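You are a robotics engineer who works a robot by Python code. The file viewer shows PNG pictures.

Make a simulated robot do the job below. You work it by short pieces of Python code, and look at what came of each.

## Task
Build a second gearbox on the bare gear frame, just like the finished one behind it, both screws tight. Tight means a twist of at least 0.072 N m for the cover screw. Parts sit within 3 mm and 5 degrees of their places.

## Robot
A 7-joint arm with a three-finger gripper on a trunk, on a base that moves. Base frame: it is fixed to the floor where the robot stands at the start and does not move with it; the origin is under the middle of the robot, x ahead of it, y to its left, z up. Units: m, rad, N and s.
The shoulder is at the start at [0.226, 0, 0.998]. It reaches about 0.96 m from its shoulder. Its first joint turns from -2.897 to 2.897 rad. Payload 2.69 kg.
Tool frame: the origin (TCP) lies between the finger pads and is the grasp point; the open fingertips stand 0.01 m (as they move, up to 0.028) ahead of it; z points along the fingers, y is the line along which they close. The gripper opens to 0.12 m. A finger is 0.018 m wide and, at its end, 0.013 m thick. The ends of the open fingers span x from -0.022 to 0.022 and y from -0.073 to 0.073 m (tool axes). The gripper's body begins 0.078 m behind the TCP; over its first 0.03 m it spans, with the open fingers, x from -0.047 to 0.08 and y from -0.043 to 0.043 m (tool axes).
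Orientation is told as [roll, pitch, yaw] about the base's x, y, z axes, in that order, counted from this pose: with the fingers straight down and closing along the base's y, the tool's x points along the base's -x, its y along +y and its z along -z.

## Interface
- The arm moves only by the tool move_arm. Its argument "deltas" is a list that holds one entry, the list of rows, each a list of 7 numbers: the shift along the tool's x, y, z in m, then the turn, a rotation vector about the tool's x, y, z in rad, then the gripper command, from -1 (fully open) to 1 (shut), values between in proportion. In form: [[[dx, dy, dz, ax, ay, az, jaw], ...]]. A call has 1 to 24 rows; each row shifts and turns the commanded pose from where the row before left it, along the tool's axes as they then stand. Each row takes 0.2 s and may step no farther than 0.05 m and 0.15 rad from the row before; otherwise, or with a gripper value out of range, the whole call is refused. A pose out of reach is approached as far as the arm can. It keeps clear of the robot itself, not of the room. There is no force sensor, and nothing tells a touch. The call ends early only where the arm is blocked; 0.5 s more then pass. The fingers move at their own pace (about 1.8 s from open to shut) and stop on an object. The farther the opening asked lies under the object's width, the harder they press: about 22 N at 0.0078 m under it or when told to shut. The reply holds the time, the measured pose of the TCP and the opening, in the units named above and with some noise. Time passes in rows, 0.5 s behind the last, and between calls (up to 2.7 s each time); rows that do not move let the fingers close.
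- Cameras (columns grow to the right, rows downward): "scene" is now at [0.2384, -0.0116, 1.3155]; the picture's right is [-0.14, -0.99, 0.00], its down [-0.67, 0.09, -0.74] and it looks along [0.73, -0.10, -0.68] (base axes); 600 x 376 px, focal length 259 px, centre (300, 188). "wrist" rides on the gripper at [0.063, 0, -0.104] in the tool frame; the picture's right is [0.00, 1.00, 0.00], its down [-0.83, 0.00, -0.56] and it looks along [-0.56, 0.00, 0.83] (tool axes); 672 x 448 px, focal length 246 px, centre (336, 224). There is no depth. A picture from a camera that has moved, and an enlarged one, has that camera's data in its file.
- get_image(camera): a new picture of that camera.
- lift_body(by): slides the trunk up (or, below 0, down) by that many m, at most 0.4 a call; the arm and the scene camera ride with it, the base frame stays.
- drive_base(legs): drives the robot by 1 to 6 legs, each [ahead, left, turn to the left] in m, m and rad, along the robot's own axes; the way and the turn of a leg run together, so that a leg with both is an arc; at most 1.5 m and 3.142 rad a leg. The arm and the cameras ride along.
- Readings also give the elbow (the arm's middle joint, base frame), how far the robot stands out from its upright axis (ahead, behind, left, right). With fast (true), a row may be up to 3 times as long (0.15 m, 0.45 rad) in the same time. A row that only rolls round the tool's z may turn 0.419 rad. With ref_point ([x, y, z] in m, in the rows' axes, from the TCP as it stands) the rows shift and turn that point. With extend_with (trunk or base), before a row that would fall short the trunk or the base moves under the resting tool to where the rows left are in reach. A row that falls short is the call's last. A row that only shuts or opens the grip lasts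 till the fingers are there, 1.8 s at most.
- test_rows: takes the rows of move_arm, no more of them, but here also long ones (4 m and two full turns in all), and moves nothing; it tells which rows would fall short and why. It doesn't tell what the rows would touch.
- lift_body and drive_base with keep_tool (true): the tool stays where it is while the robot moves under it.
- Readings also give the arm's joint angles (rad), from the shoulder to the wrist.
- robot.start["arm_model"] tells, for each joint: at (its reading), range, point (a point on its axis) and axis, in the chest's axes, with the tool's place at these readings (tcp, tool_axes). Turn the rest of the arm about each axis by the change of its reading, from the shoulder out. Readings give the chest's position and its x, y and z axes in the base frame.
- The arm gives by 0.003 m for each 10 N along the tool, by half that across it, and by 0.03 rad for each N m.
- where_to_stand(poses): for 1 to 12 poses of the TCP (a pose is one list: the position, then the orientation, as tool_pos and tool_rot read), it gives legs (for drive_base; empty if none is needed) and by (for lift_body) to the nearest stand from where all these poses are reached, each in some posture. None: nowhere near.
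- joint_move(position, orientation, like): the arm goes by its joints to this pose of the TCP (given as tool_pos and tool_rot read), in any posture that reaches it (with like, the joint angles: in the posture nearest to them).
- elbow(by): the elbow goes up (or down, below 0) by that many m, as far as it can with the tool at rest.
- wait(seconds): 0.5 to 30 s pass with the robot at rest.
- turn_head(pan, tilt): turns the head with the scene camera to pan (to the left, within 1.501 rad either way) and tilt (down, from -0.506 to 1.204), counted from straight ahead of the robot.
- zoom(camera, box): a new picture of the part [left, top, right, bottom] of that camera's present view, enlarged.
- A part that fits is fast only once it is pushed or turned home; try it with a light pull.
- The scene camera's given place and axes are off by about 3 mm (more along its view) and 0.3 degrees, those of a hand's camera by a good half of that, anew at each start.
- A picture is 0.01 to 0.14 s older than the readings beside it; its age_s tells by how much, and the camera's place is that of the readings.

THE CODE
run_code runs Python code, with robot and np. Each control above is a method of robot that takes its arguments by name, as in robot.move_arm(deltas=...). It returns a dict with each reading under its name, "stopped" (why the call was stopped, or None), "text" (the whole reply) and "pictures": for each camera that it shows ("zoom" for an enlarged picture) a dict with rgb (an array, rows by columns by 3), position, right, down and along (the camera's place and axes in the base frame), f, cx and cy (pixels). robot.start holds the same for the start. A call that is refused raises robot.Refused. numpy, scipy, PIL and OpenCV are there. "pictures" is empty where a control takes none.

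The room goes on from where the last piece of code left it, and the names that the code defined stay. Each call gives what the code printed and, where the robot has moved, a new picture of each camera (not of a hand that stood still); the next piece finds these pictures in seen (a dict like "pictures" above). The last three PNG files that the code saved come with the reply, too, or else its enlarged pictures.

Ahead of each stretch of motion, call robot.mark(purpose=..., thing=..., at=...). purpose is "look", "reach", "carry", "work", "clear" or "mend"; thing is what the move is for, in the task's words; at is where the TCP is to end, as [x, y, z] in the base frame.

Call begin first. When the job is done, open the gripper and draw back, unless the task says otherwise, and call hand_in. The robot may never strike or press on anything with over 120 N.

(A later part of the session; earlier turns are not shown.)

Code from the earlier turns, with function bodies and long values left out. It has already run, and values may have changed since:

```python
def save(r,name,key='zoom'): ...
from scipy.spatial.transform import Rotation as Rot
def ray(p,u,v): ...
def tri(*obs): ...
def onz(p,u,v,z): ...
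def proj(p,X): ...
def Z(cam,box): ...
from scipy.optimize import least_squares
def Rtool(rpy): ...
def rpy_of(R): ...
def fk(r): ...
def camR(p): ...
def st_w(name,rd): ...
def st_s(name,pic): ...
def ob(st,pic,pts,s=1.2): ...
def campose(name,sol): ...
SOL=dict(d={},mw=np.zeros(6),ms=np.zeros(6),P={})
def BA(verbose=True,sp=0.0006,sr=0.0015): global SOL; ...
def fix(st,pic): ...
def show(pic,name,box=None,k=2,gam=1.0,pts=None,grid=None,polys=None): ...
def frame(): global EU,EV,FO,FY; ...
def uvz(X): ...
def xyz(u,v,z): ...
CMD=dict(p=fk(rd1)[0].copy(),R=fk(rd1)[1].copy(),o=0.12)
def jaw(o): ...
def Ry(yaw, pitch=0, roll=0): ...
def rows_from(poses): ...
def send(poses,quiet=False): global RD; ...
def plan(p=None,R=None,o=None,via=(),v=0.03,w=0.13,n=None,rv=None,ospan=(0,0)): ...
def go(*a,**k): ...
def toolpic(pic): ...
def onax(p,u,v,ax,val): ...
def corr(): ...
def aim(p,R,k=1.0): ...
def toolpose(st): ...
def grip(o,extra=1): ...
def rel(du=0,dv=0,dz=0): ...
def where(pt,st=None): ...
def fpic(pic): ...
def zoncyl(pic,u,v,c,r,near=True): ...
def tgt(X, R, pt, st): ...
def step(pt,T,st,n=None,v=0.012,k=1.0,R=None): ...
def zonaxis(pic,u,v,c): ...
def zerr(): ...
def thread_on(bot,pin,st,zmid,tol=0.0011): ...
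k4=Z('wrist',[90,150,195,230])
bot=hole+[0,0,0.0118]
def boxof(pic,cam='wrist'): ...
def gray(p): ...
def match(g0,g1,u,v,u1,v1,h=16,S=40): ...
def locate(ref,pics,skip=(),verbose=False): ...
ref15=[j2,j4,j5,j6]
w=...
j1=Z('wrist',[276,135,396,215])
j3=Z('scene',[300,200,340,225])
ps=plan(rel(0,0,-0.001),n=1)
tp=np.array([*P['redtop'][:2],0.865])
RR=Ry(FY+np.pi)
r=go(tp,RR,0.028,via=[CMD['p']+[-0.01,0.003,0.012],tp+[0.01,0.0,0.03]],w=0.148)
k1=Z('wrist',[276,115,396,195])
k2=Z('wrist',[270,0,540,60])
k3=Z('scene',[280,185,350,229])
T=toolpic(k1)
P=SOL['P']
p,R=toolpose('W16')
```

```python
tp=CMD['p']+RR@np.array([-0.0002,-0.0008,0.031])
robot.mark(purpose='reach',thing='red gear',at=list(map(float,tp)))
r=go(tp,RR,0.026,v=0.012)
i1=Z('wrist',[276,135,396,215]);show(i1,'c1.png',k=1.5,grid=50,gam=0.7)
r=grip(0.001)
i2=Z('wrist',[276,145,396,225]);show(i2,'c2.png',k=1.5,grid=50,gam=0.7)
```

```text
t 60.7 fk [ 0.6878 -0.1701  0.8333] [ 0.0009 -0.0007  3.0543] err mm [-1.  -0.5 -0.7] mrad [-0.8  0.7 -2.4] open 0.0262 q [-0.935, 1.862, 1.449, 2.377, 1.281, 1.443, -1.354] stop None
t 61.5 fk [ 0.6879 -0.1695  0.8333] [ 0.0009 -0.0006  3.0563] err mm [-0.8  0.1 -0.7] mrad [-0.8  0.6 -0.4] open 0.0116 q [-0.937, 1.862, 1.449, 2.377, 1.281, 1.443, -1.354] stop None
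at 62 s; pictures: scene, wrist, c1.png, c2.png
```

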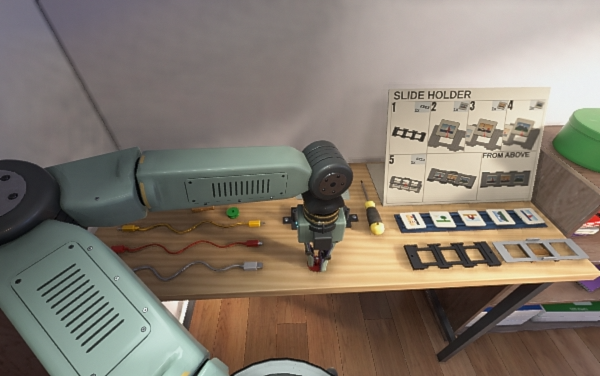

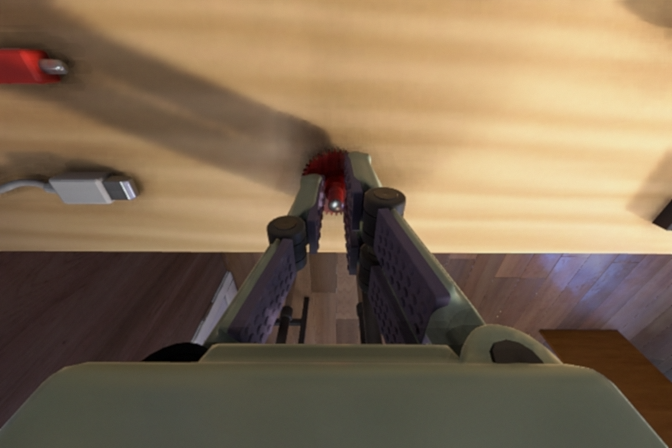

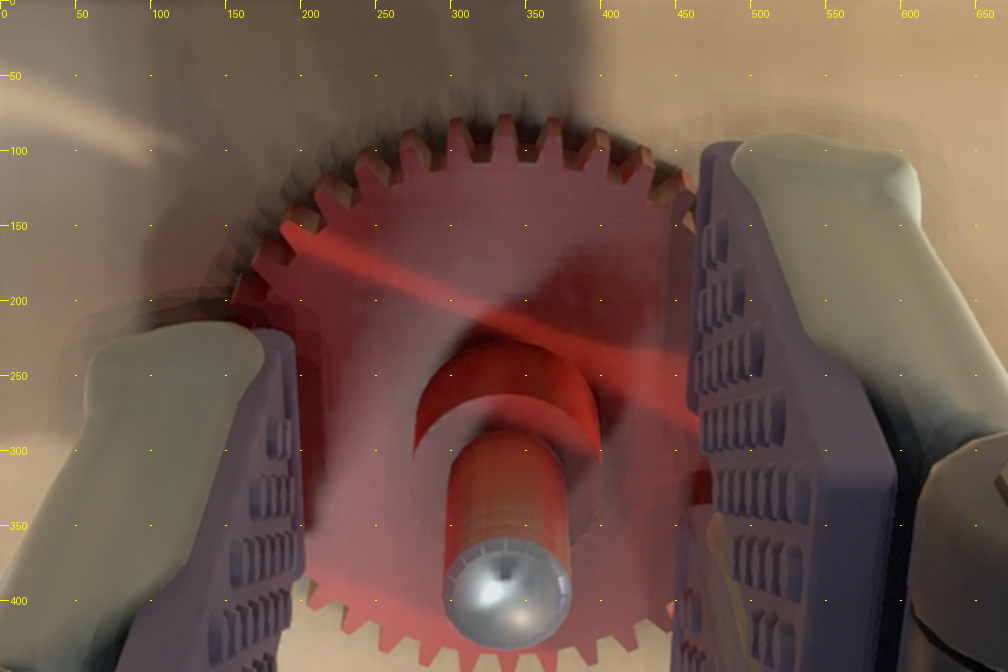

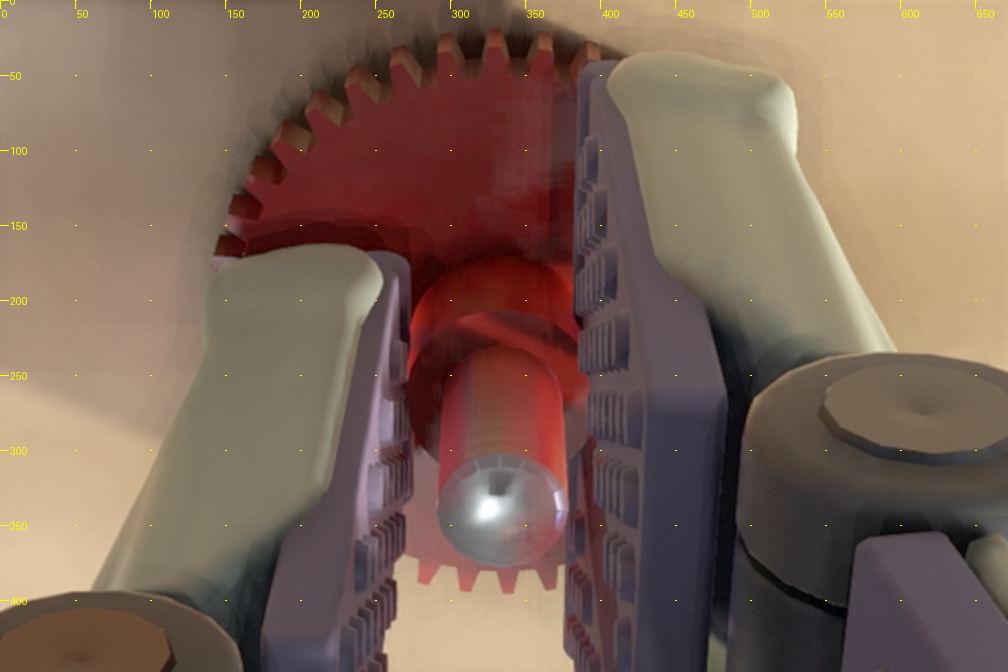

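```python
T=toolpic(i2)
for z in (0.0275,0.0285,0.0295):
    b,c_=onax(T,330.5,27,2,z),onax(T,324,394,2,z);print(z,np.linalg.norm(b-c_),(b+c_)/2,onax(T,335,340,2,z-0.0238))
b,c_=onax(T,330.5,27,2,.0283),onax(T,324,394,2,.0283);wc=(b+c_)/2;wc[1]=onax(T,332,262,2,0.021)[1]
bot=wc+[0,0,0.0038];print(bot)
RR2=Ry(FY+np.radians(264))
tp=tgt([*P['pin4'][:2],0.8485],RR2,bot,'W12')-[0,0,0.001]
robot.mark(purpose='carry',thing='red gear',at=list(map(float,tp)))
r=go(tp,RR2,via=[CMD['p']+[0,0,0.04],CMD['p']+[0.01,-0.005,0.07],tp+[-0.01,0.005,0.02]],w=0.148)
st_w('W17',r)
j1=Z('wrist',[276,145,396,225]);j2=Z('wrist',[225,20,465,180]);j3=Z('scene',[280,185,350,229])
show(j1,'c1.png',k=1.5,grid=50,gam=0.7);show(j2,'c2.png',k=1.5,grid=50,gam=0.6);show(j3,'c3.png',k=1.5,grid=50,gam=0.6)
```

```text
0.0275 0.041166832766799374 [ 0.0021 -0.0004  0.0275] [0.002  0.0005 0.0037]
0.0285 0.041480819203012165 [ 0.0016 -0.0004  0.0285] [0.0014 0.0005 0.0047]
0.0295 0.04179480563922495 [ 0.0011 -0.0004  0.0295] [0.0008 0.0005 0.0057]
[0.0017 0.0002 0.0321]
t 64.6 fk [ 0.8144 -0.2372  0.8807] [-0.0018  0.0017 -1.7576] err mm [-0.   0.6 -0.1] mrad [2.  1.4 3.1] open 0.0116 q [-0.623, 1.916, 1.511, 1.876, 1.223, 1.525, -2.639] stop None
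at 65 s; pictures: scene, wrist, c1.png, c2.png, c3.png
```

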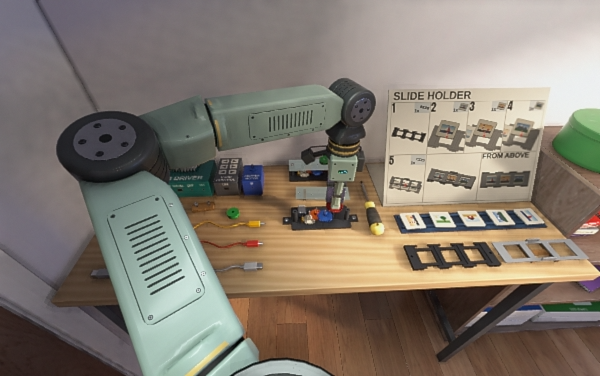

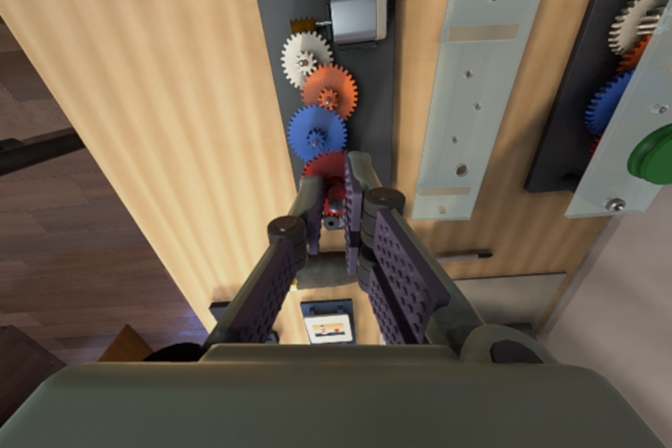

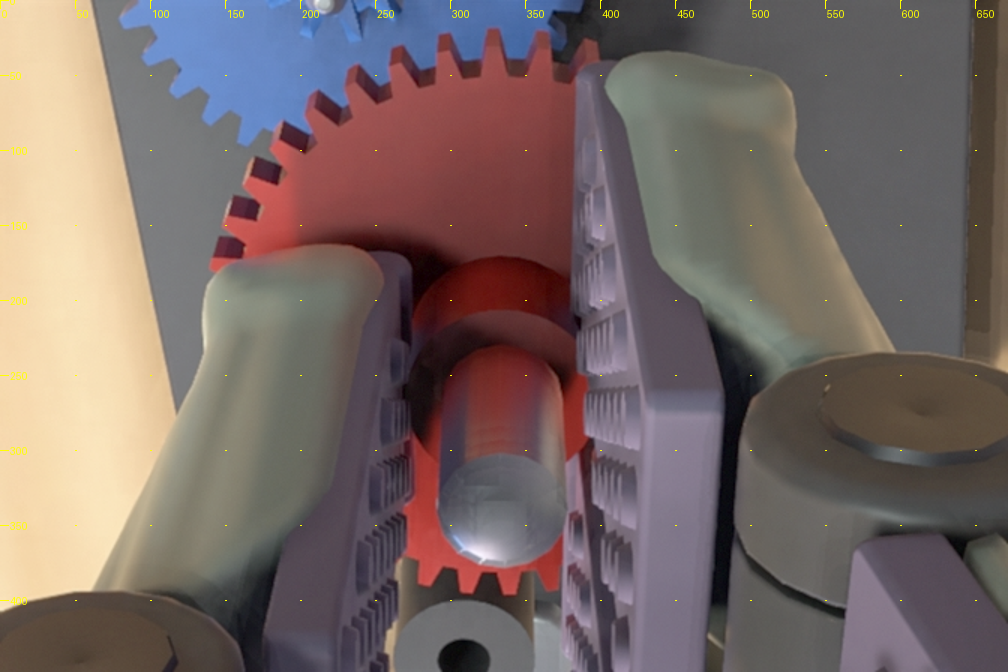

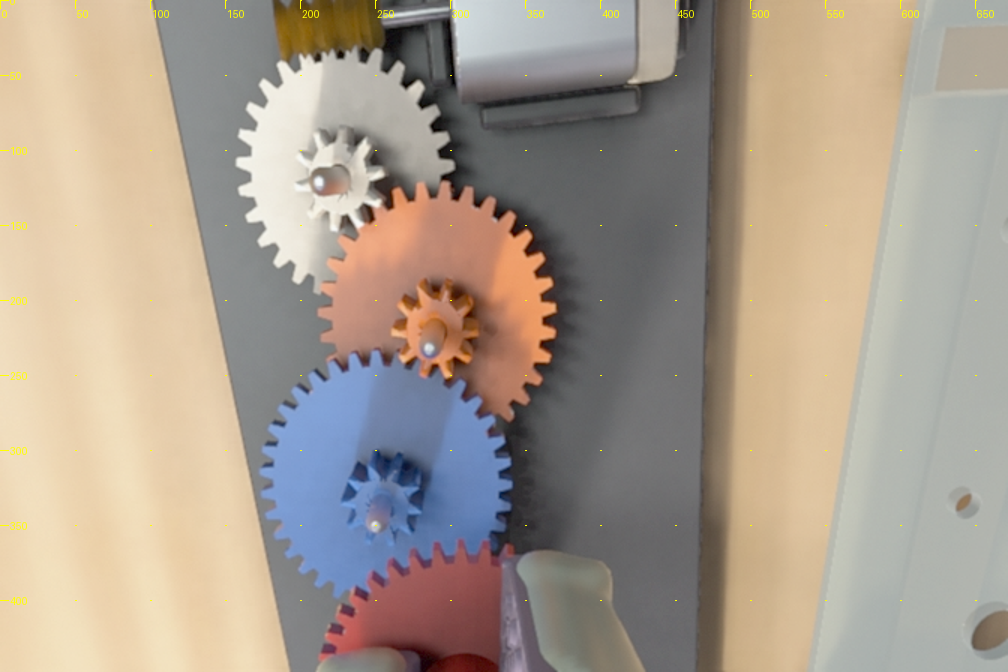

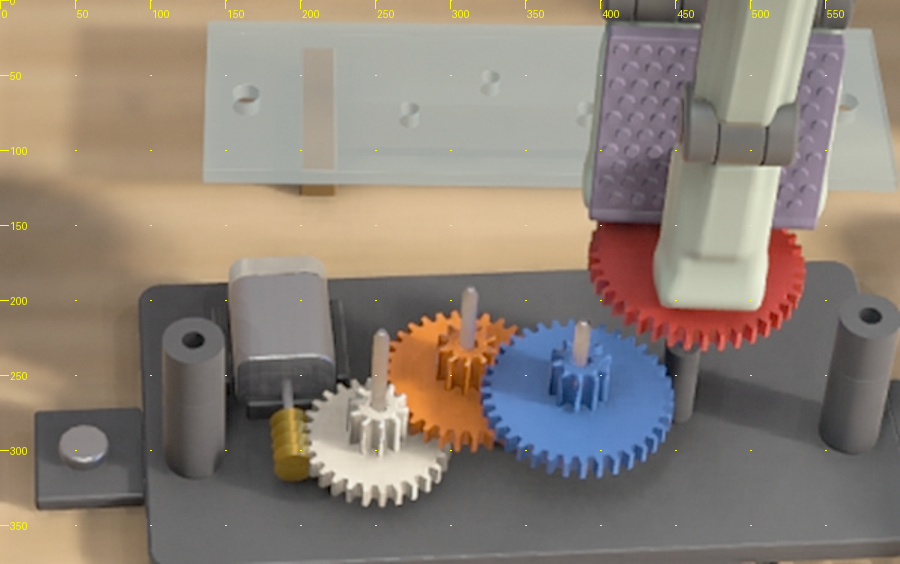

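```python
j4=Z('wrist',[390,50,650,235]);j5=Z('scene',[318,192,350,212])
show(j4,'c1.png',k=1.5,grid=50);show(j5,'c2.png',k=1.5,grid=50)
st_s('S17',j3)
ob('S17',j3,dict(postL=(129,227),postR=(580.5,210.5),pin1=(255,222),pin2=(314,193),pin3=(389,215),boltL=(55.5,296.5),chL=(164,63),ch1=(273,73.5),ch2=(327,52.5),cFL=(136,113),cBL=(139,14)))
ob('W17',j1,dict(postR=(309,437),pin3=(215.5,3)))
ob('W17',j2,dict(pin1=(213,121),pin2=(285,232.5),pin3=(250,350),ch3=(644,336)))
```

```text
at 65 s; pictures: c1.png, c2.png
```

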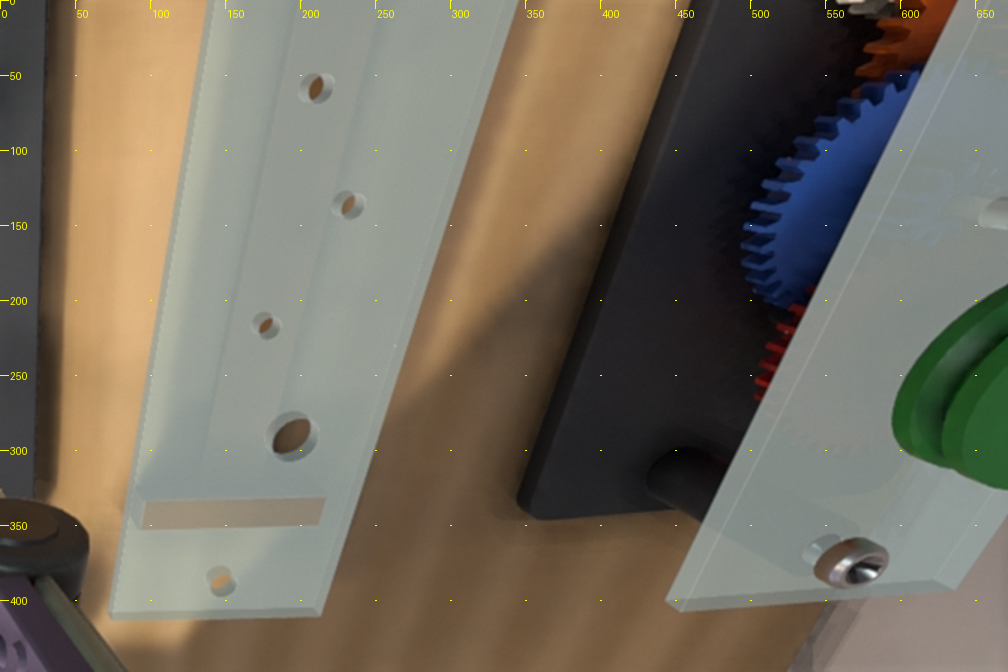

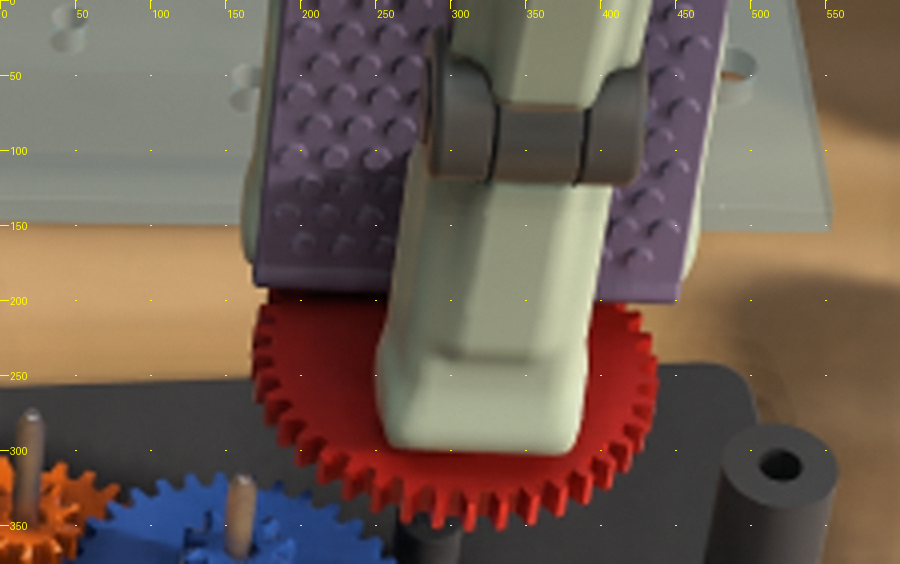

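```python
ob('W17',j4,dict(ch1=(213,59),ch2=(235,137.5),ch3=(179,218.5),chB=(197,292),chR=(148,390),cFR=(74,412),cBR=(214,411),mscrewR=(576,379)),s=1.5)
ob('S17',j5,dict(postR=(520,310),pin3=(161,319),pin2=(22,277)),s=2)
BA(verbose=False,sp=0.0008,sr=0.002);frame();P=SOL['P'];p,R=toolpose('W17');print(SOL['d']['W17'])
J5=fix('S17',j5);T=toolpic(j1);th=np.linspace(0,2*np.pi,360)
for z in (0.0275,0.0285,0.0295,0.0305):
    b,c_=onax(T,329,27,2,z),onax(T,322.5,395,2,z);c=(b+c_)/2;c[1]=0.0002
    uv=np.array([proj(J5,p+R@(c+[0.021*np.cos(t),0.021*np.sin(t),dz])) for t in th for dz in (0,0.0038)])
    print(z,c,np.linalg.norm(b-c_),uv[:,0].min().round(1),uv[:,0].max().round(1),uv[:,1].max().round(1),uvz(p+R@(c+[0,0,.0038])))
print(uvz(P['pin4']),'seen 168, 438.5, 353')
```

```text
rms 0.4894211878329477 mw [ 0.001   0.0001  0.0002 -0.0028 -0.0002 -0.0018] ms [ 0.0008  0.0001 -0.0013 -0.0011  0.006  -0.0045]
[-0.0002  0.0001  0.0009 -0.0001  0.0012 -0.0003]
0.0275 [0.002  0.0002 0.0275] 0.041319279011104076 159.4 434.4 344.5 [-0.0305  0.0065  0.8503]
0.0285 [0.0015 0.0002 0.0285] 0.04163437779873595 162.0 436.7 349.1 [-0.031   0.0065  0.8493]
0.0295 [0.001  0.0002 0.0295] 0.0419494765863678 164.5 438.9 353.7 [-0.0315  0.0064  0.8483]
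0.0305 [0.0006 0.0002 0.0305] 0.04226457537399967 167.0 441.2 358.3 [-0.0319  0.0064  0.8473]
[-0.0316  0.0072  0.8378] seen 168, 438.5, 353
at 65 s; pictures: none, as the robot has not moved
```

```python
bot=np.array([0.0009,0.0002,0.0335]);pin=uvz(P['pin4']);ref17=[j2,j4]
def vstep(pt,T,ref,pics,cur,k=1.0,n=None,v=0.01,skip=()):
    d=np.array(T)-cur;go(rel(k*d[0],k*d[1],d[2]),n=n,v=v)
    p,R=locate(ref,pics,skip=skip);w=uvz(p+R@pt);print('   at',w,'off mm',((w-T)*1000).round(1));return w
w=uvz(p+R@bot)
w=vstep(bot,pin+[0,0,0.001],'W17',ref17,w,n=2)
if np.linalg.norm((w-pin)[:2])<0.0009:
    w=vstep(bot,pin+[0,0,-0.004],'W17',ref17,w,k=0.8,n=2)
    if w[2]<pin[2]-0.0027:
        w=vstep(bot,[pin[0],pin[1],0.8263],'W17',ref17,w,k=0.5,n=2)
j1=Z('wrist',[276,145,396,225]);j3=Z('scene',[310,195,350,220])
show(j1,'c1.png',k=1.2,grid=50,gam=0.6);show(j3,'c2.png',k=1.2,grid=50,gam=0.6)
```

```text
t 65.3 fk [ 0.8156 -0.2372  0.8708] [-0.0014  0.0029 -1.7581] err mm [ 0.3  0.7 -0.6] mrad [3.1 0.8 2.5] open 0.0116 q [-0.62, 1.906, 1.529, 1.881, 1.239, 1.511, -2.641] stop None
   located with 11 rms 2.18 vs fk mm [-0.   0.2  0.8]
   at [-0.0312  0.0075  0.8391] off mm [0.4 0.3 0.3]
t 66.0 fk [ 0.8152 -0.2375  0.8657] [-0.0023  0.0034 -1.7584] err mm [ 0.2  0.6 -0.5] mrad [3.8 1.6 2.3] open 0.0116 q [-0.618, 1.901, 1.538, 1.885, 1.246, 1.504, -2.644] stop None
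   located with 8 rms 0.23 vs fk mm [0.  0.1 0.6]
   at [-0.0317  0.0072  0.8338] off mm [-0.1  0.  -0.1]
t 66.7 fk [ 0.8156 -0.237   0.8591] [-0.0019  0.0039 -1.7562] err mm [0.6 1.2 0.3] mrad [4.2 1.1 4.5] open 0.0116 q [-0.618, 1.894, 1.55, 1.89, 1.257, 1.494, -2.648] stop None
   located with 7 rms 0.36 vs fk mm [-0.4 -0.5  0.6]
   at [-0.0317  0.0072  0.8271] off mm [-0.1  0.   0.8]
at 67 s; pictures: scene, wrist, c1.png, c2.png
```

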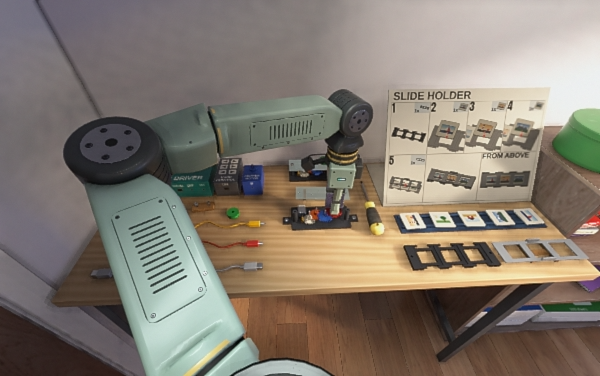

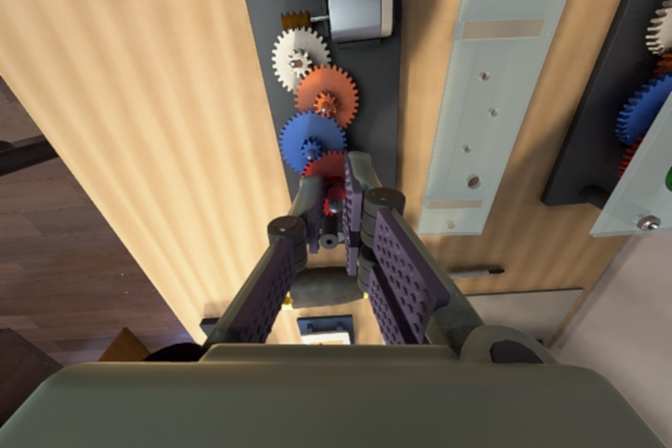

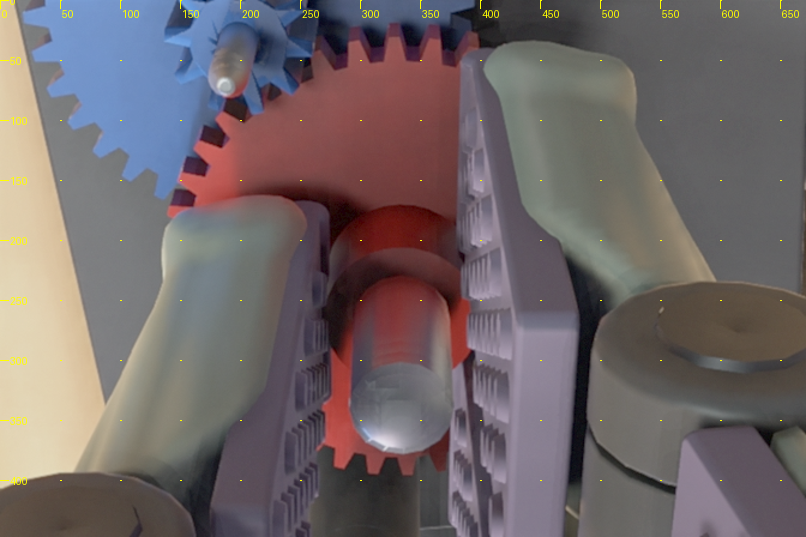

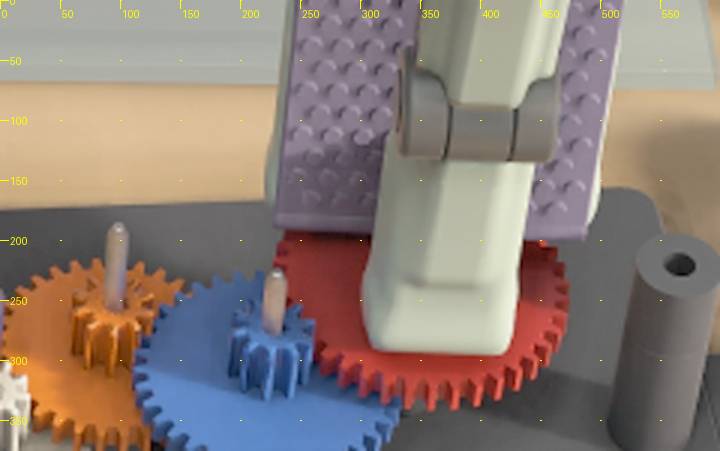

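```python
robot.mark(purpose='clear',thing='red gear',at=list(map(float,rel(0,0,0.036))))
send([(CMD['p'],CMD['R'],0.02)],quiet=True)
send(plan(rel(0,0,0.032),v=0.02),quiet=True)
cc=(P['chL']+P['chR'])/2;dv=P['chL']-P['chR'];yawC=np.arctan2(dv[1],dv[0])-np.pi/2;print(cc,yawC-FY)
RC=Ry(yawC+1.5*np.pi)
tp=np.array([*cc[:2],0.862])
robot.mark(purpose='reach',thing='cover',at=list(map(float,tp)))
r=go(tp,RC,0.064,via=[CMD['p']+[0.01,0,0.008],tp+[-0.005,0,0.035]],v=0.025)
st_w('W18',r)
k1=Z('wrist',[246,40,426,160]);k2=Z('wrist',[246,150,426,270]);k3=Z('wrist',[60,20,300,240])
show(k1,'c1.png',k=1.5,grid=50);show(k2,'c2.png',k=1.5,grid=50);show(k3,'c3.png',k=1.5,grid=50,gam=0.7)
```

```text
[ 0.9034 -0.2278  0.811 ] -0.0691067003262053
t 70.3 fk [ 0.9036 -0.2286  0.8611] [ 0.0006  0.     -1.7225] err mm [ 0.2 -0.8 -0.9] mrad [-0.  -0.6  2.3] open 0.0645 q [-0.518, 1.859, 1.602, 1.576, 1.283, 1.539, -2.468] stop None
at 70 s; pictures: scene, wrist, c1.png, c2.png, c3.png
```

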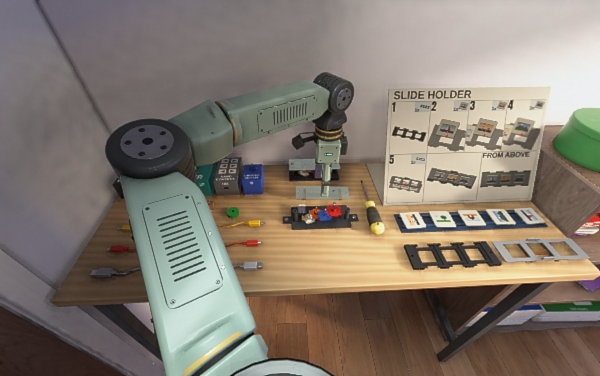

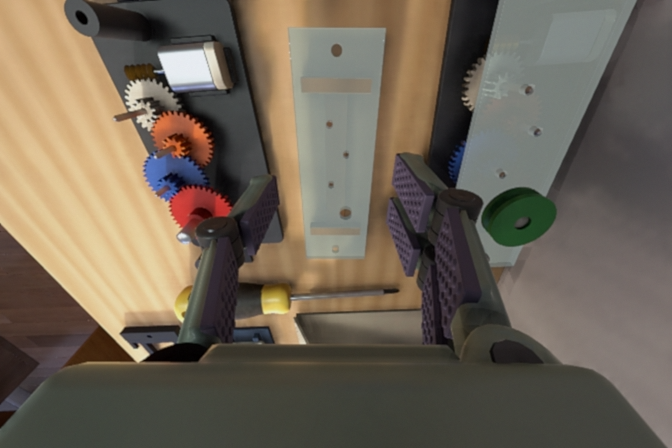

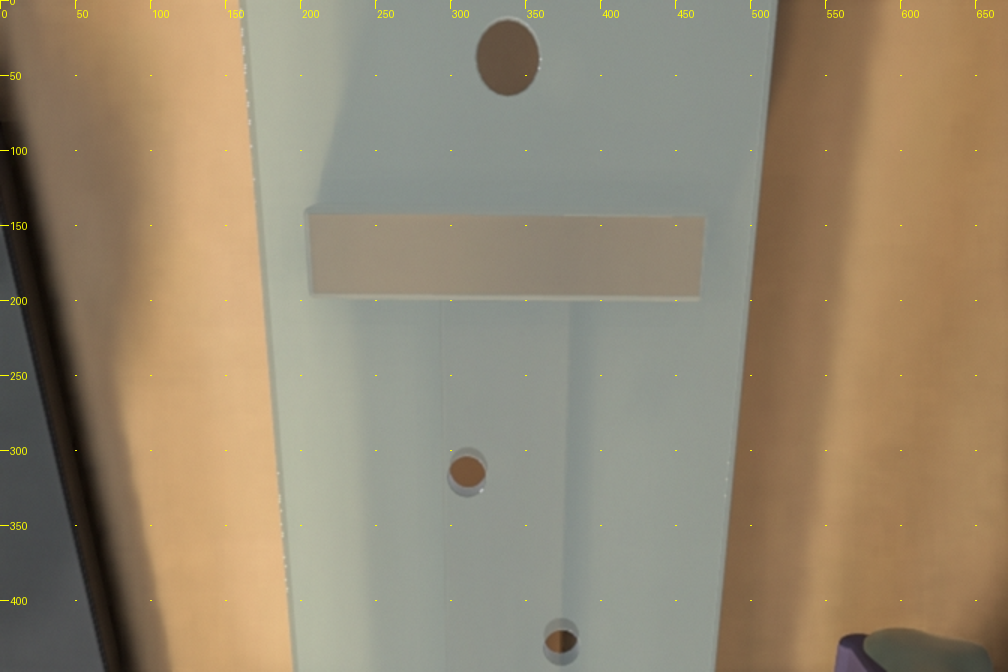

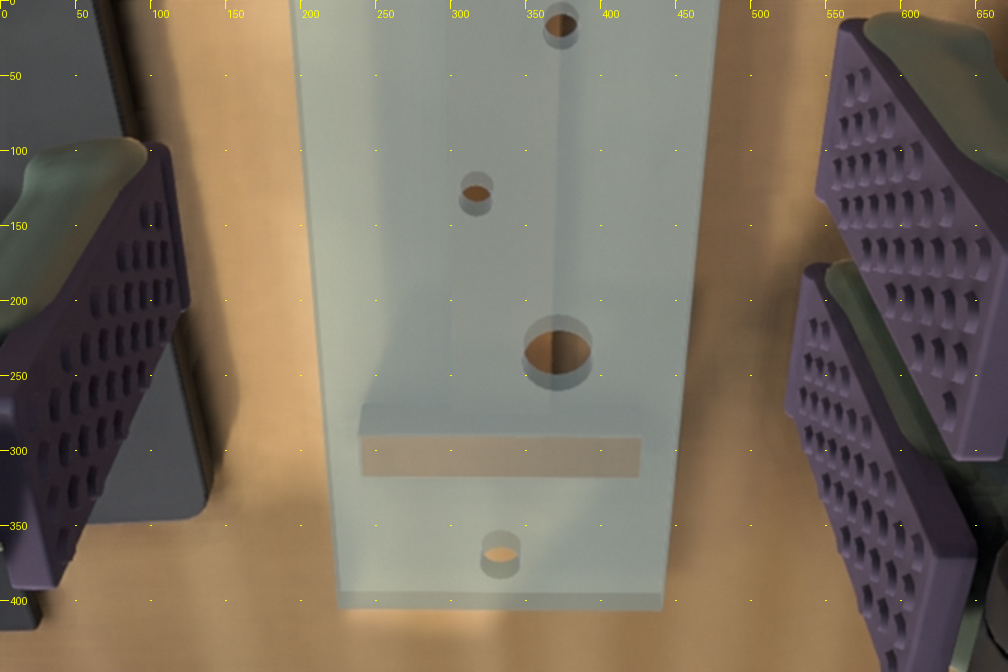

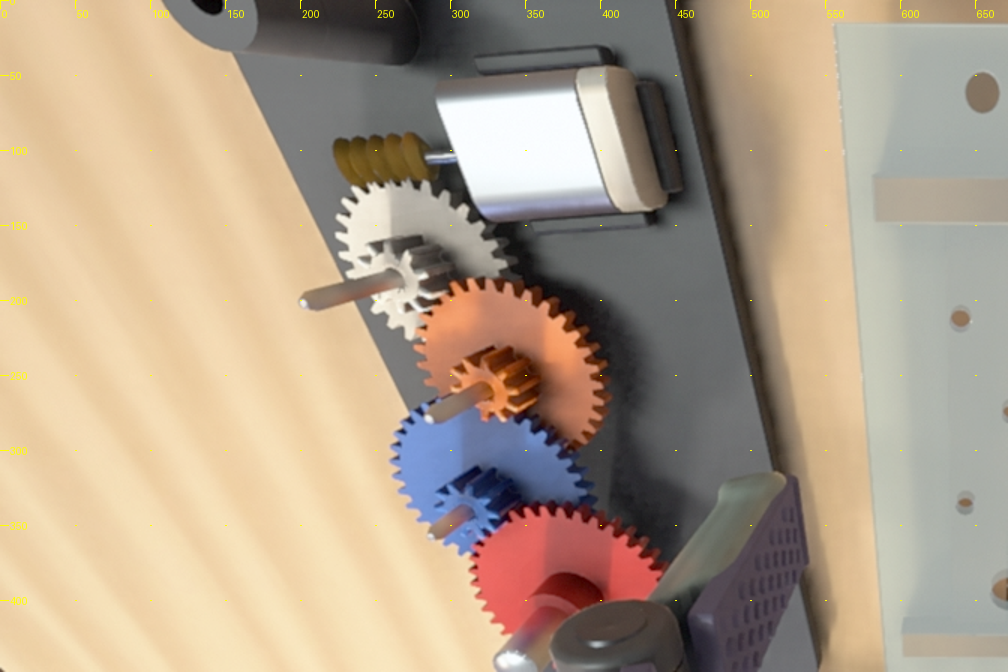

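```python
ob('W18',k1,dict(chL=(338.5,38),ch1=(311.5,318),ch2=(374,431.5)))
ob('W18',k2,dict(ch2=(374,21),ch3=(317.5,133.5),chB=(372,240),chR=(333.5,375),cFR=(225,406),cBR=(442,407)))
ob('W18',k3,dict(pin1=(202,201.5),pin2=(286,279),pin3=(288,358)))
BA(verbose=False,sp=0.0008,sr=0.002);frame();P=SOL['P'];p,R=toolpose('W18');print(SOL['d']['W18'])
K3=fix('W18',k3)
for nm,uv,pn,cl in (('white',(266,186),'pin1','col1'),('orange',(325,261),'pin2','col2'),('blue',(312,343),'pin3','col3')):
    print(nm,zonaxis(K3,*uv,P[pn]),P[cl][2])
print('red top',zonaxis(K3,342,441,P['pin4']),P['col4'][2],P['redtop'][2])
CH={k:R.T@(P[k]-p) for k in 'chL ch1 ch2 ch3 chB chR cFL cBL cBR cFR'.split()}
for k in CH: print(k,CH[k])
```

```text
rms 0.4878801837234557 mw [ 0.001   0.0001  0.0002 -0.0028 -0.0004 -0.002 ] ms [ 0.0006  0.0003 -0.0015 -0.0007  0.0063 -0.0047]
[-0.0008  0.0003 -0.0004  0.0017  0.0008  0.0009]
white (np.float64(0.8232915051621916), np.float64(0.00016283982960456128)) 0.8112330070015706
orange (np.float64(0.8286081404616137), np.float64(0.000570012528788645)) 0.8157219293234723
blue (np.float64(0.8345904457822868), np.float64(0.0007475041892453923)) 0.8211304535039432
red top (np.float64(0.853251298965938), np.float64(0.0006608212588529803)) 0.8260942483177374 0.8286884455753982
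chL [0.0666 0.0005 0.0494]
ch1 [ 0.0304 -0.0035  0.0495]
ch2 [0.0123 0.0069 0.0494]
ch3 [-0.0085 -0.0029  0.0495]
chB [-0.0312  0.0078  0.0495]
chR [-0.0655  0.0003  0.0494]
cFL [ 0.0753 -0.0235  0.0489]
cBL [0.0754 0.0243 0.0492]
cBR [-0.0743  0.0242  0.0491]
cFR [-0.074  -0.0238  0.0489]
at 70 s; pictures: none, as the robot has not moved
```

```python
tp=CMD['p']+RC@np.array([0.0004,0.0003,0.0275])
robot.mark(purpose='reach',thing='cover',at=list(map(float,tp)))
r=go(tp,RC,0.057,v=0.012)
r=grip(0.038)
st_w('W19',r)
k1=Z('wrist',[246,30,426,150]);k2=Z('wrist',[236,150,446,290]);k3=Z('wrist',[0,0,300,240])
show(k1,'c1.png',k=1.5,grid=50);show(k2,'c2.png',k=1.5,grid=50);show(k3,'c3.png',k=1.5,grid=50,gam=0.7)
```

```text
t 71.3 fk [ 0.904  -0.2273  0.8339] [-0.001  -0.0009 -1.722 ] err mm [ 0.3  0.2 -0.6] mrad [-0.7  1.2  2.8] open 0.0571 q [-0.52, 1.827, 1.637, 1.593, 1.314, 1.501, -2.475] stop None
t 72.1 fk [ 0.9039 -0.2273  0.8339] [-0.001  -0.0009 -1.722 ] err mm [ 0.2  0.2 -0.6] mrad [-0.7  1.2  2.8] open 0.0481 q [-0.52, 1.827, 1.637, 1.593, 1.314, 1.501, -2.475] stop None
at 72 s; pictures: scene, wrist, c1.png, c2.png, c3.png
```

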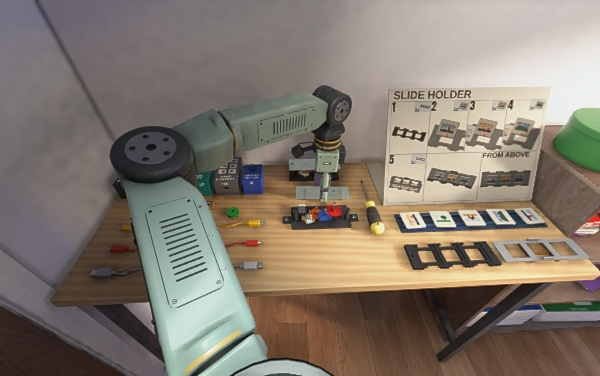

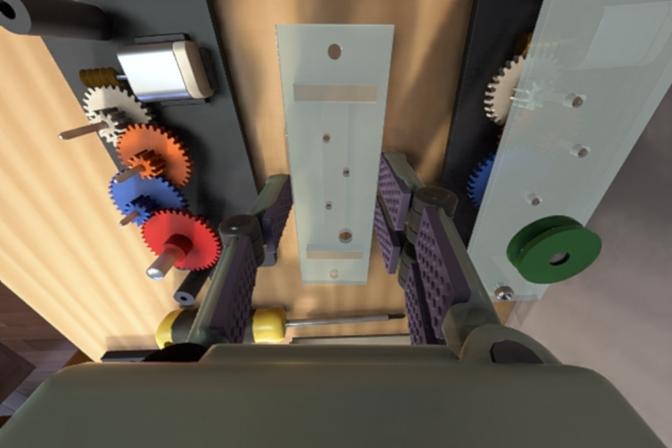

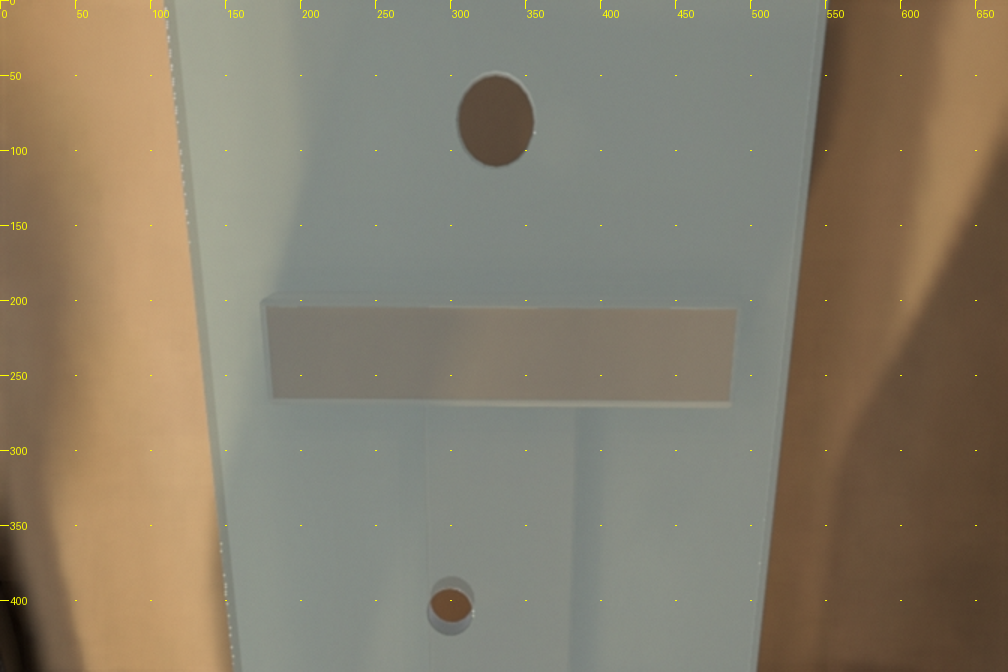

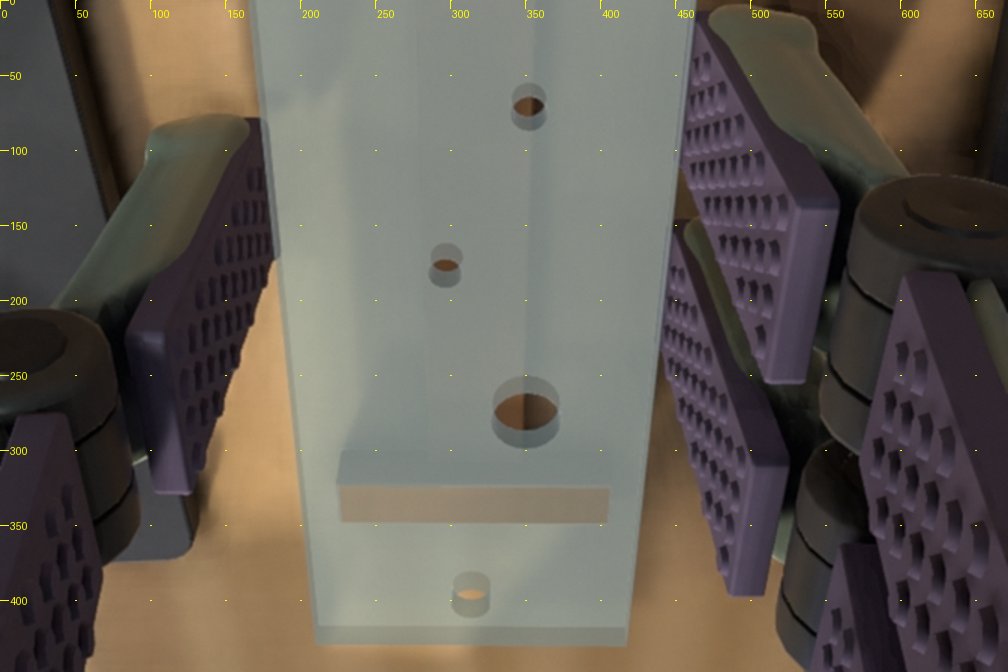

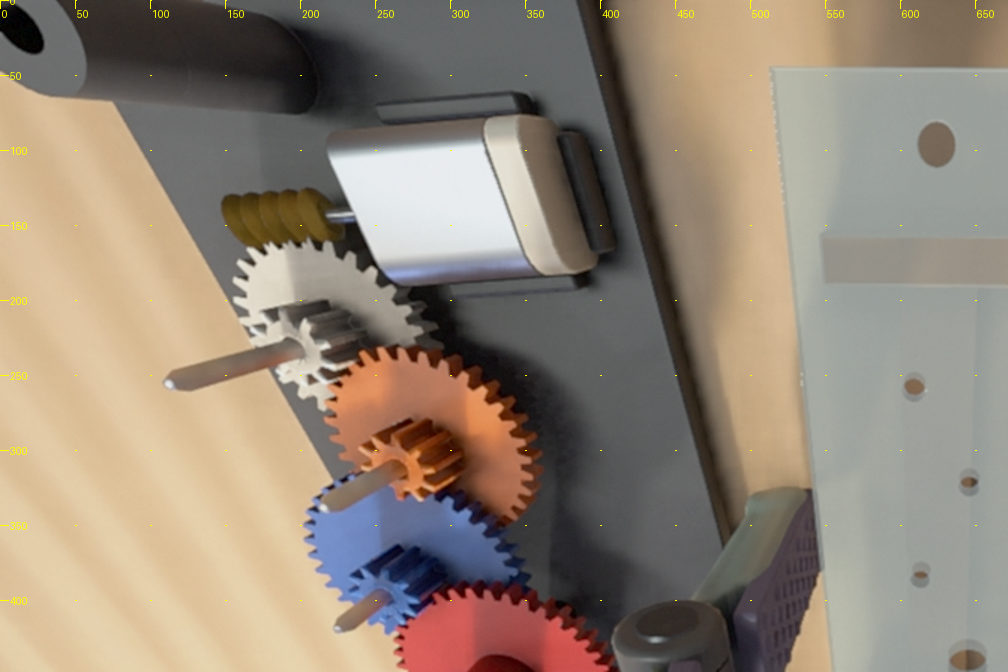

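```python
CM={k:P[k]-cc for k in CH}  # cover's own points
for k in CM: CM[k]=RC.T@CM[k]; CM[k][2]=0
def fitcover(obs):
    def f(x):
        Q=Rot.from_rotvec(x[3:]).as_matrix()
        return np.concatenate([proj(toolpic(pic),x[:3]+Q@CM[k])-uv for pic,k,uv in obs]+[x[3:5]/0.02])
    s=least_squares(f,[0,0,.022,0,0,0],x_scale=.001);print('cover in hand',s.x,'rms',np.sqrt((s.fun**2).mean()))
    Q=Rot.from_rotvec(s.x[3:]).as_matrix();return {k:s.x[:3]+Q@CM[k] for k in CM},s.x
cobs=[(k1,'chL',(330.5,79.5)),(k1,'ch1',(300.5,407.5)),(k2,'ch2',(352.5,76)),(k2,'ch3',(297,182.5)),(k2,'chB',(350.5,280.5)),(k2,'chR',(314,402.5)),(k2,'cFR',(210,430)),(k2,'cBR',(418,431)),(k3,'cFL',(514,44.5))]
CT,cx_=fitcover(cobs);ck1,ck2=k1,k2
pairs=dict(chL='postL',ch1='pin1',ch2='pin2',ch3='pin3',chB='pin4',chR='postR')
def coveroff(p,R,dz=0.004):
    A=np.array([uvz(p+R@(CT[k]+[0,0,dz])) for k in pairs]);B=np.array([uvz(P[v]) for v in pairs.values()])
    a,b=A[:,:2]-A[:,:2].mean(0),B[:,:2]-B[:,:2].mean(0);ang=np.arctan2((a[:,0]*b[:,1]-a[:,1]*b[:,0]).sum(),(a*b).sum())
    print('  hole-pin mm',((A-B)[:,:2]*1000).round(1).tolist(),'z',A[:,2],'turn u->v',round(ang,4))
    return (B-A)[:,:2].mean(0),-ang,A[:,2].mean()
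RC2=Ry(FY+1.5*np.pi)
tp=xyz(0,0,0.8575+cx_[2]+0.004)
d,a,z=coveroff(tp,RC2);RC2=Ry(FY+1.5*np.pi+a);d,a,z=coveroff(tp,RC2);tp=tp+EU*d[0]+EV*d[1]
robot.mark(purpose='carry',thing='cover',at=list(map(float,tp)))
send(plan(rel(0,0,0.012),n=2),quiet=True)
r=go(tp,RC2,via=[CMD['p']+[0,0,0.03],CMD['p']+[-0.015,0,0.055],tp+[0.012,0,0.016]],v=0.022)
st_w('W20',r)
j1=Z('wrist',[246,0,456,140]);j2=Z('wrist',[236,120,446,260]);j3=Z('scene',[280,185,350,229])
show(j1,'c1.png',k=1.5,grid=50);show(j2,'c2.png',k=1.5,grid=50);show(j3,'c3.png',k=1.5,grid=50,gam=0.8)
```

```text
cover in hand [-0.0004 -0.0003  0.0224  0.0021 -0.0046  0.0027] rms 0.5945688085570373
  hole-pin mm [[-0.3, -0.3], [-0.4, -0.4], [-0.5, -0.4], [-0.4, -0.4], [-0.5, -0.2], [-0.5, -0.5]] z [0.8572 0.8574 0.8574 0.8575 0.8576 0.8578] turn u->v -0.0007
  hole-pin mm [[-0.3, -0.4], [-0.4, -0.4], [-0.5, -0.4], [-0.4, -0.4], [-0.5, -0.2], [-0.5, -0.5]] z [0.8572 0.8574 0.8574 0.8575 0.8576 0.8578] turn u->v 0.0
t 74.9 fk [ 0.8094 -0.2031  0.884 ] [-0.0032 -0.0014 -1.6546] err mm [-1.9  0.8  0.1] mrad [-1.1  3.3  0.4] open 0.0481 q [-0.721, 1.929, 1.497, 1.922, 1.206, 1.515, -2.691] stop None
at 75 s; pictures: scene, wrist, c1.png, c2.png, c3.png
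```

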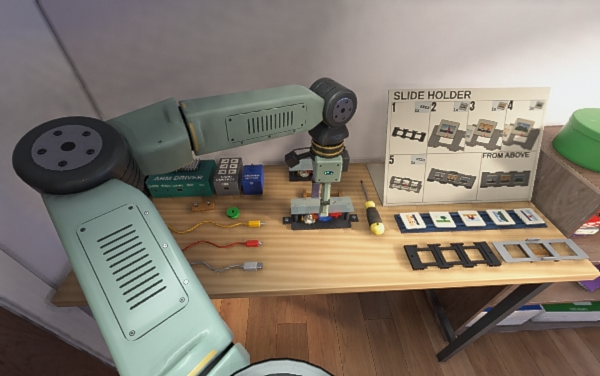

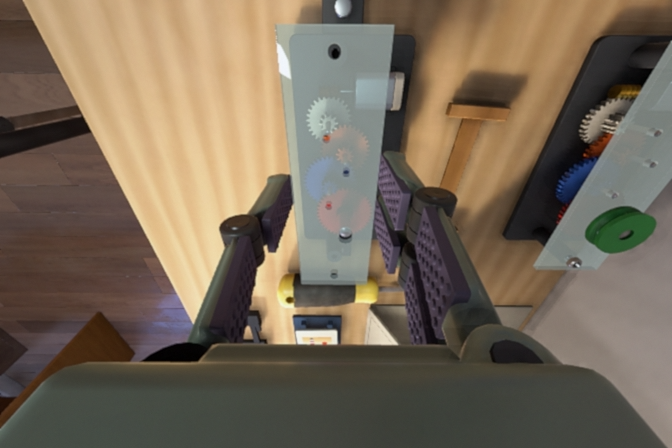

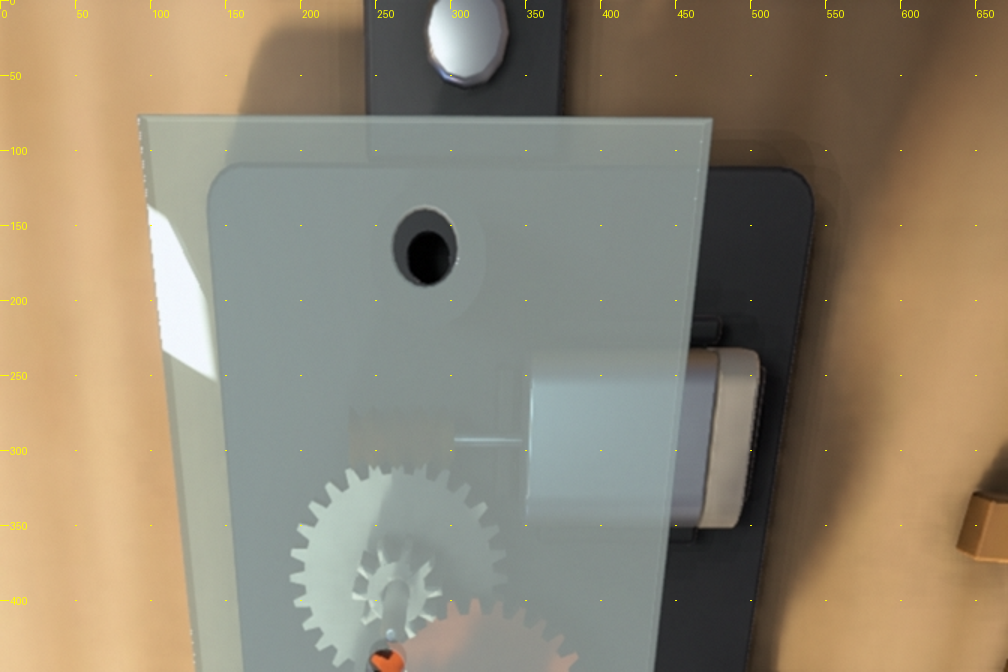

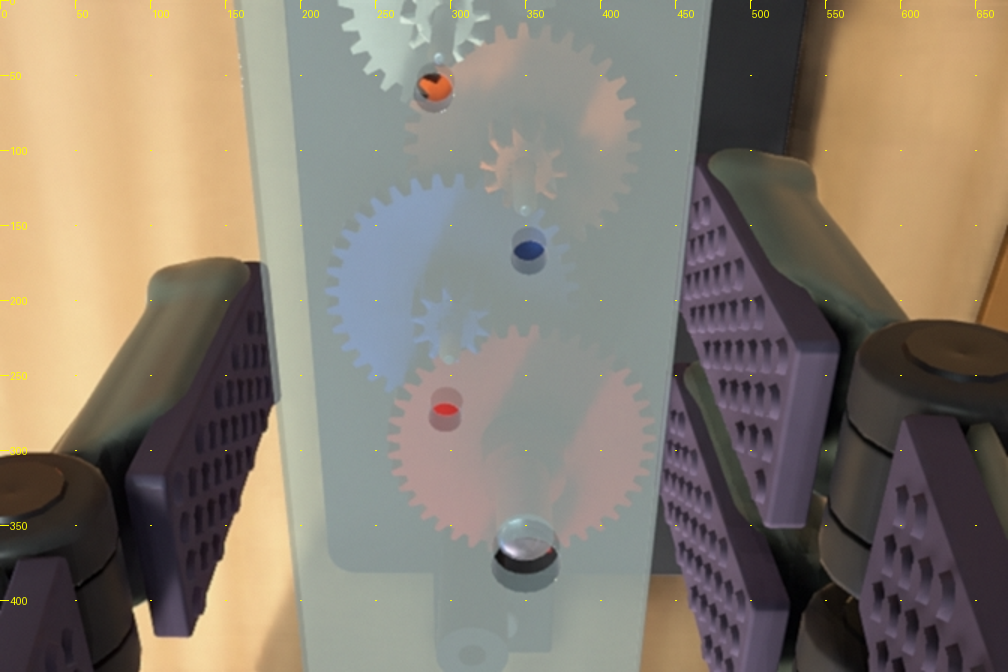

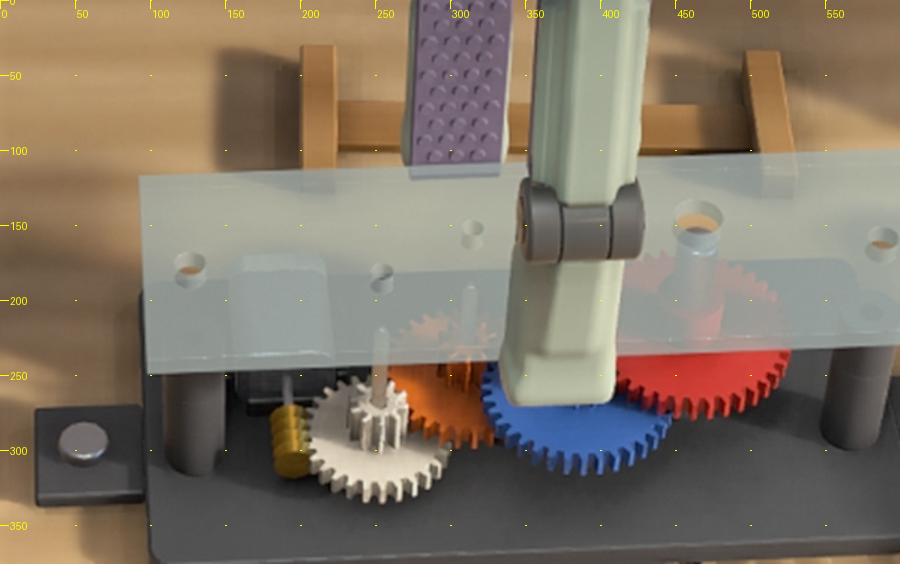

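```python
ob('W20',j1,dict(postL=(285.5,172),pin1=(260,423),boltL=(312,22)))
ob('W20',j2,dict(pin1=(292,38.5),pin2=(349.5,140),pin3=(299,239),postR=(314.5,437),shaft=(350,358)))
st_s('S20',j3)
ob('S20',j3,dict(pin1=(255,219.5),pin2=(314,191),boltL=(55.5,294.5),postR=(580,208.5),shaft=(465,157)))
ob('W18',k3,{})
BA(verbose=False,sp=0.0008,sr=0.002);frame();P=SOL['P'];p,R=toolpose('W20');print(SOL['d']['W20'],uvz(P['shaft']),uvz(P['pin4']))
d,a,z=coveroff(p,R);print(d,a,z)
S=fix('S20',j3);print([proj(S,p+R@CT[k]).round(1) for k in pairs],'seen (126,176) (255,183) (315,153) - (465,143) (588,160)')
```

```text
rms 0.4872262538175466 mw [ 0.001   0.0002  0.0001 -0.0026 -0.0004 -0.0022] ms [ 0.0005  0.0003 -0.0015 -0.0008  0.0064 -0.0049]
[ 0.002  -0.0002  0.0002  0.0006  0.0002  0.001 ] [-0.0313  0.0075  0.8555] [-0.0316  0.0072  0.8379]
  hole-pin mm [[0.6, -0.1], [0.5, -0.1], [0.5, -0.1], [0.5, -0.0], [0.5, 0.2], [0.5, 0.0]] z [0.8574 0.8576 0.8576 0.8578 0.8579 0.8581] turn u->v 0.0015
[-0.0005  0.    ] -0.0014702525056844264 0.8577207203006236
[array([126.2, 175. ]), array([254.9, 180.1]), array([315.1, 151.1]), array([392. , 172.7]), array([465.7, 142.6]), array([589.3, 156.4])] seen (126,176) (255,183) (315,153) - (465,143) (588,160)
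at 75 s; pictures: none, as the robot has not moved
```

```python
r=go(rel(-0.0005,0,-0.011),Rot.from_rotvec([0,0,-0.0015]).as_matrix()@CMD['R'],n=4)
st_w('W21',r)
j1=Z('wrist',[246,0,456,140]);j2=Z('wrist',[266,120,416,220]);j4=Z('wrist',[266,200,416,300])
show(j1,'c1.png',k=1.5,grid=50);show(j2,'c2.png',k=1.5,grid=50);show(j4,'c3.png',k=1.5,grid=50)
```

```text
t 76.0 fk [ 0.8094 -0.2047  0.8738] [-0.0032 -0.0028 -1.6558] err mm [-2.  -0.3  1. ] mrad [-2.5  3.4  0.7] open 0.0481 q [-0.716, 1.918, 1.515, 1.93, 1.222, 1.499, -2.697] stop None
at 76 s; pictures: scene, wrist, c1.png, c2.png, c3.png
```

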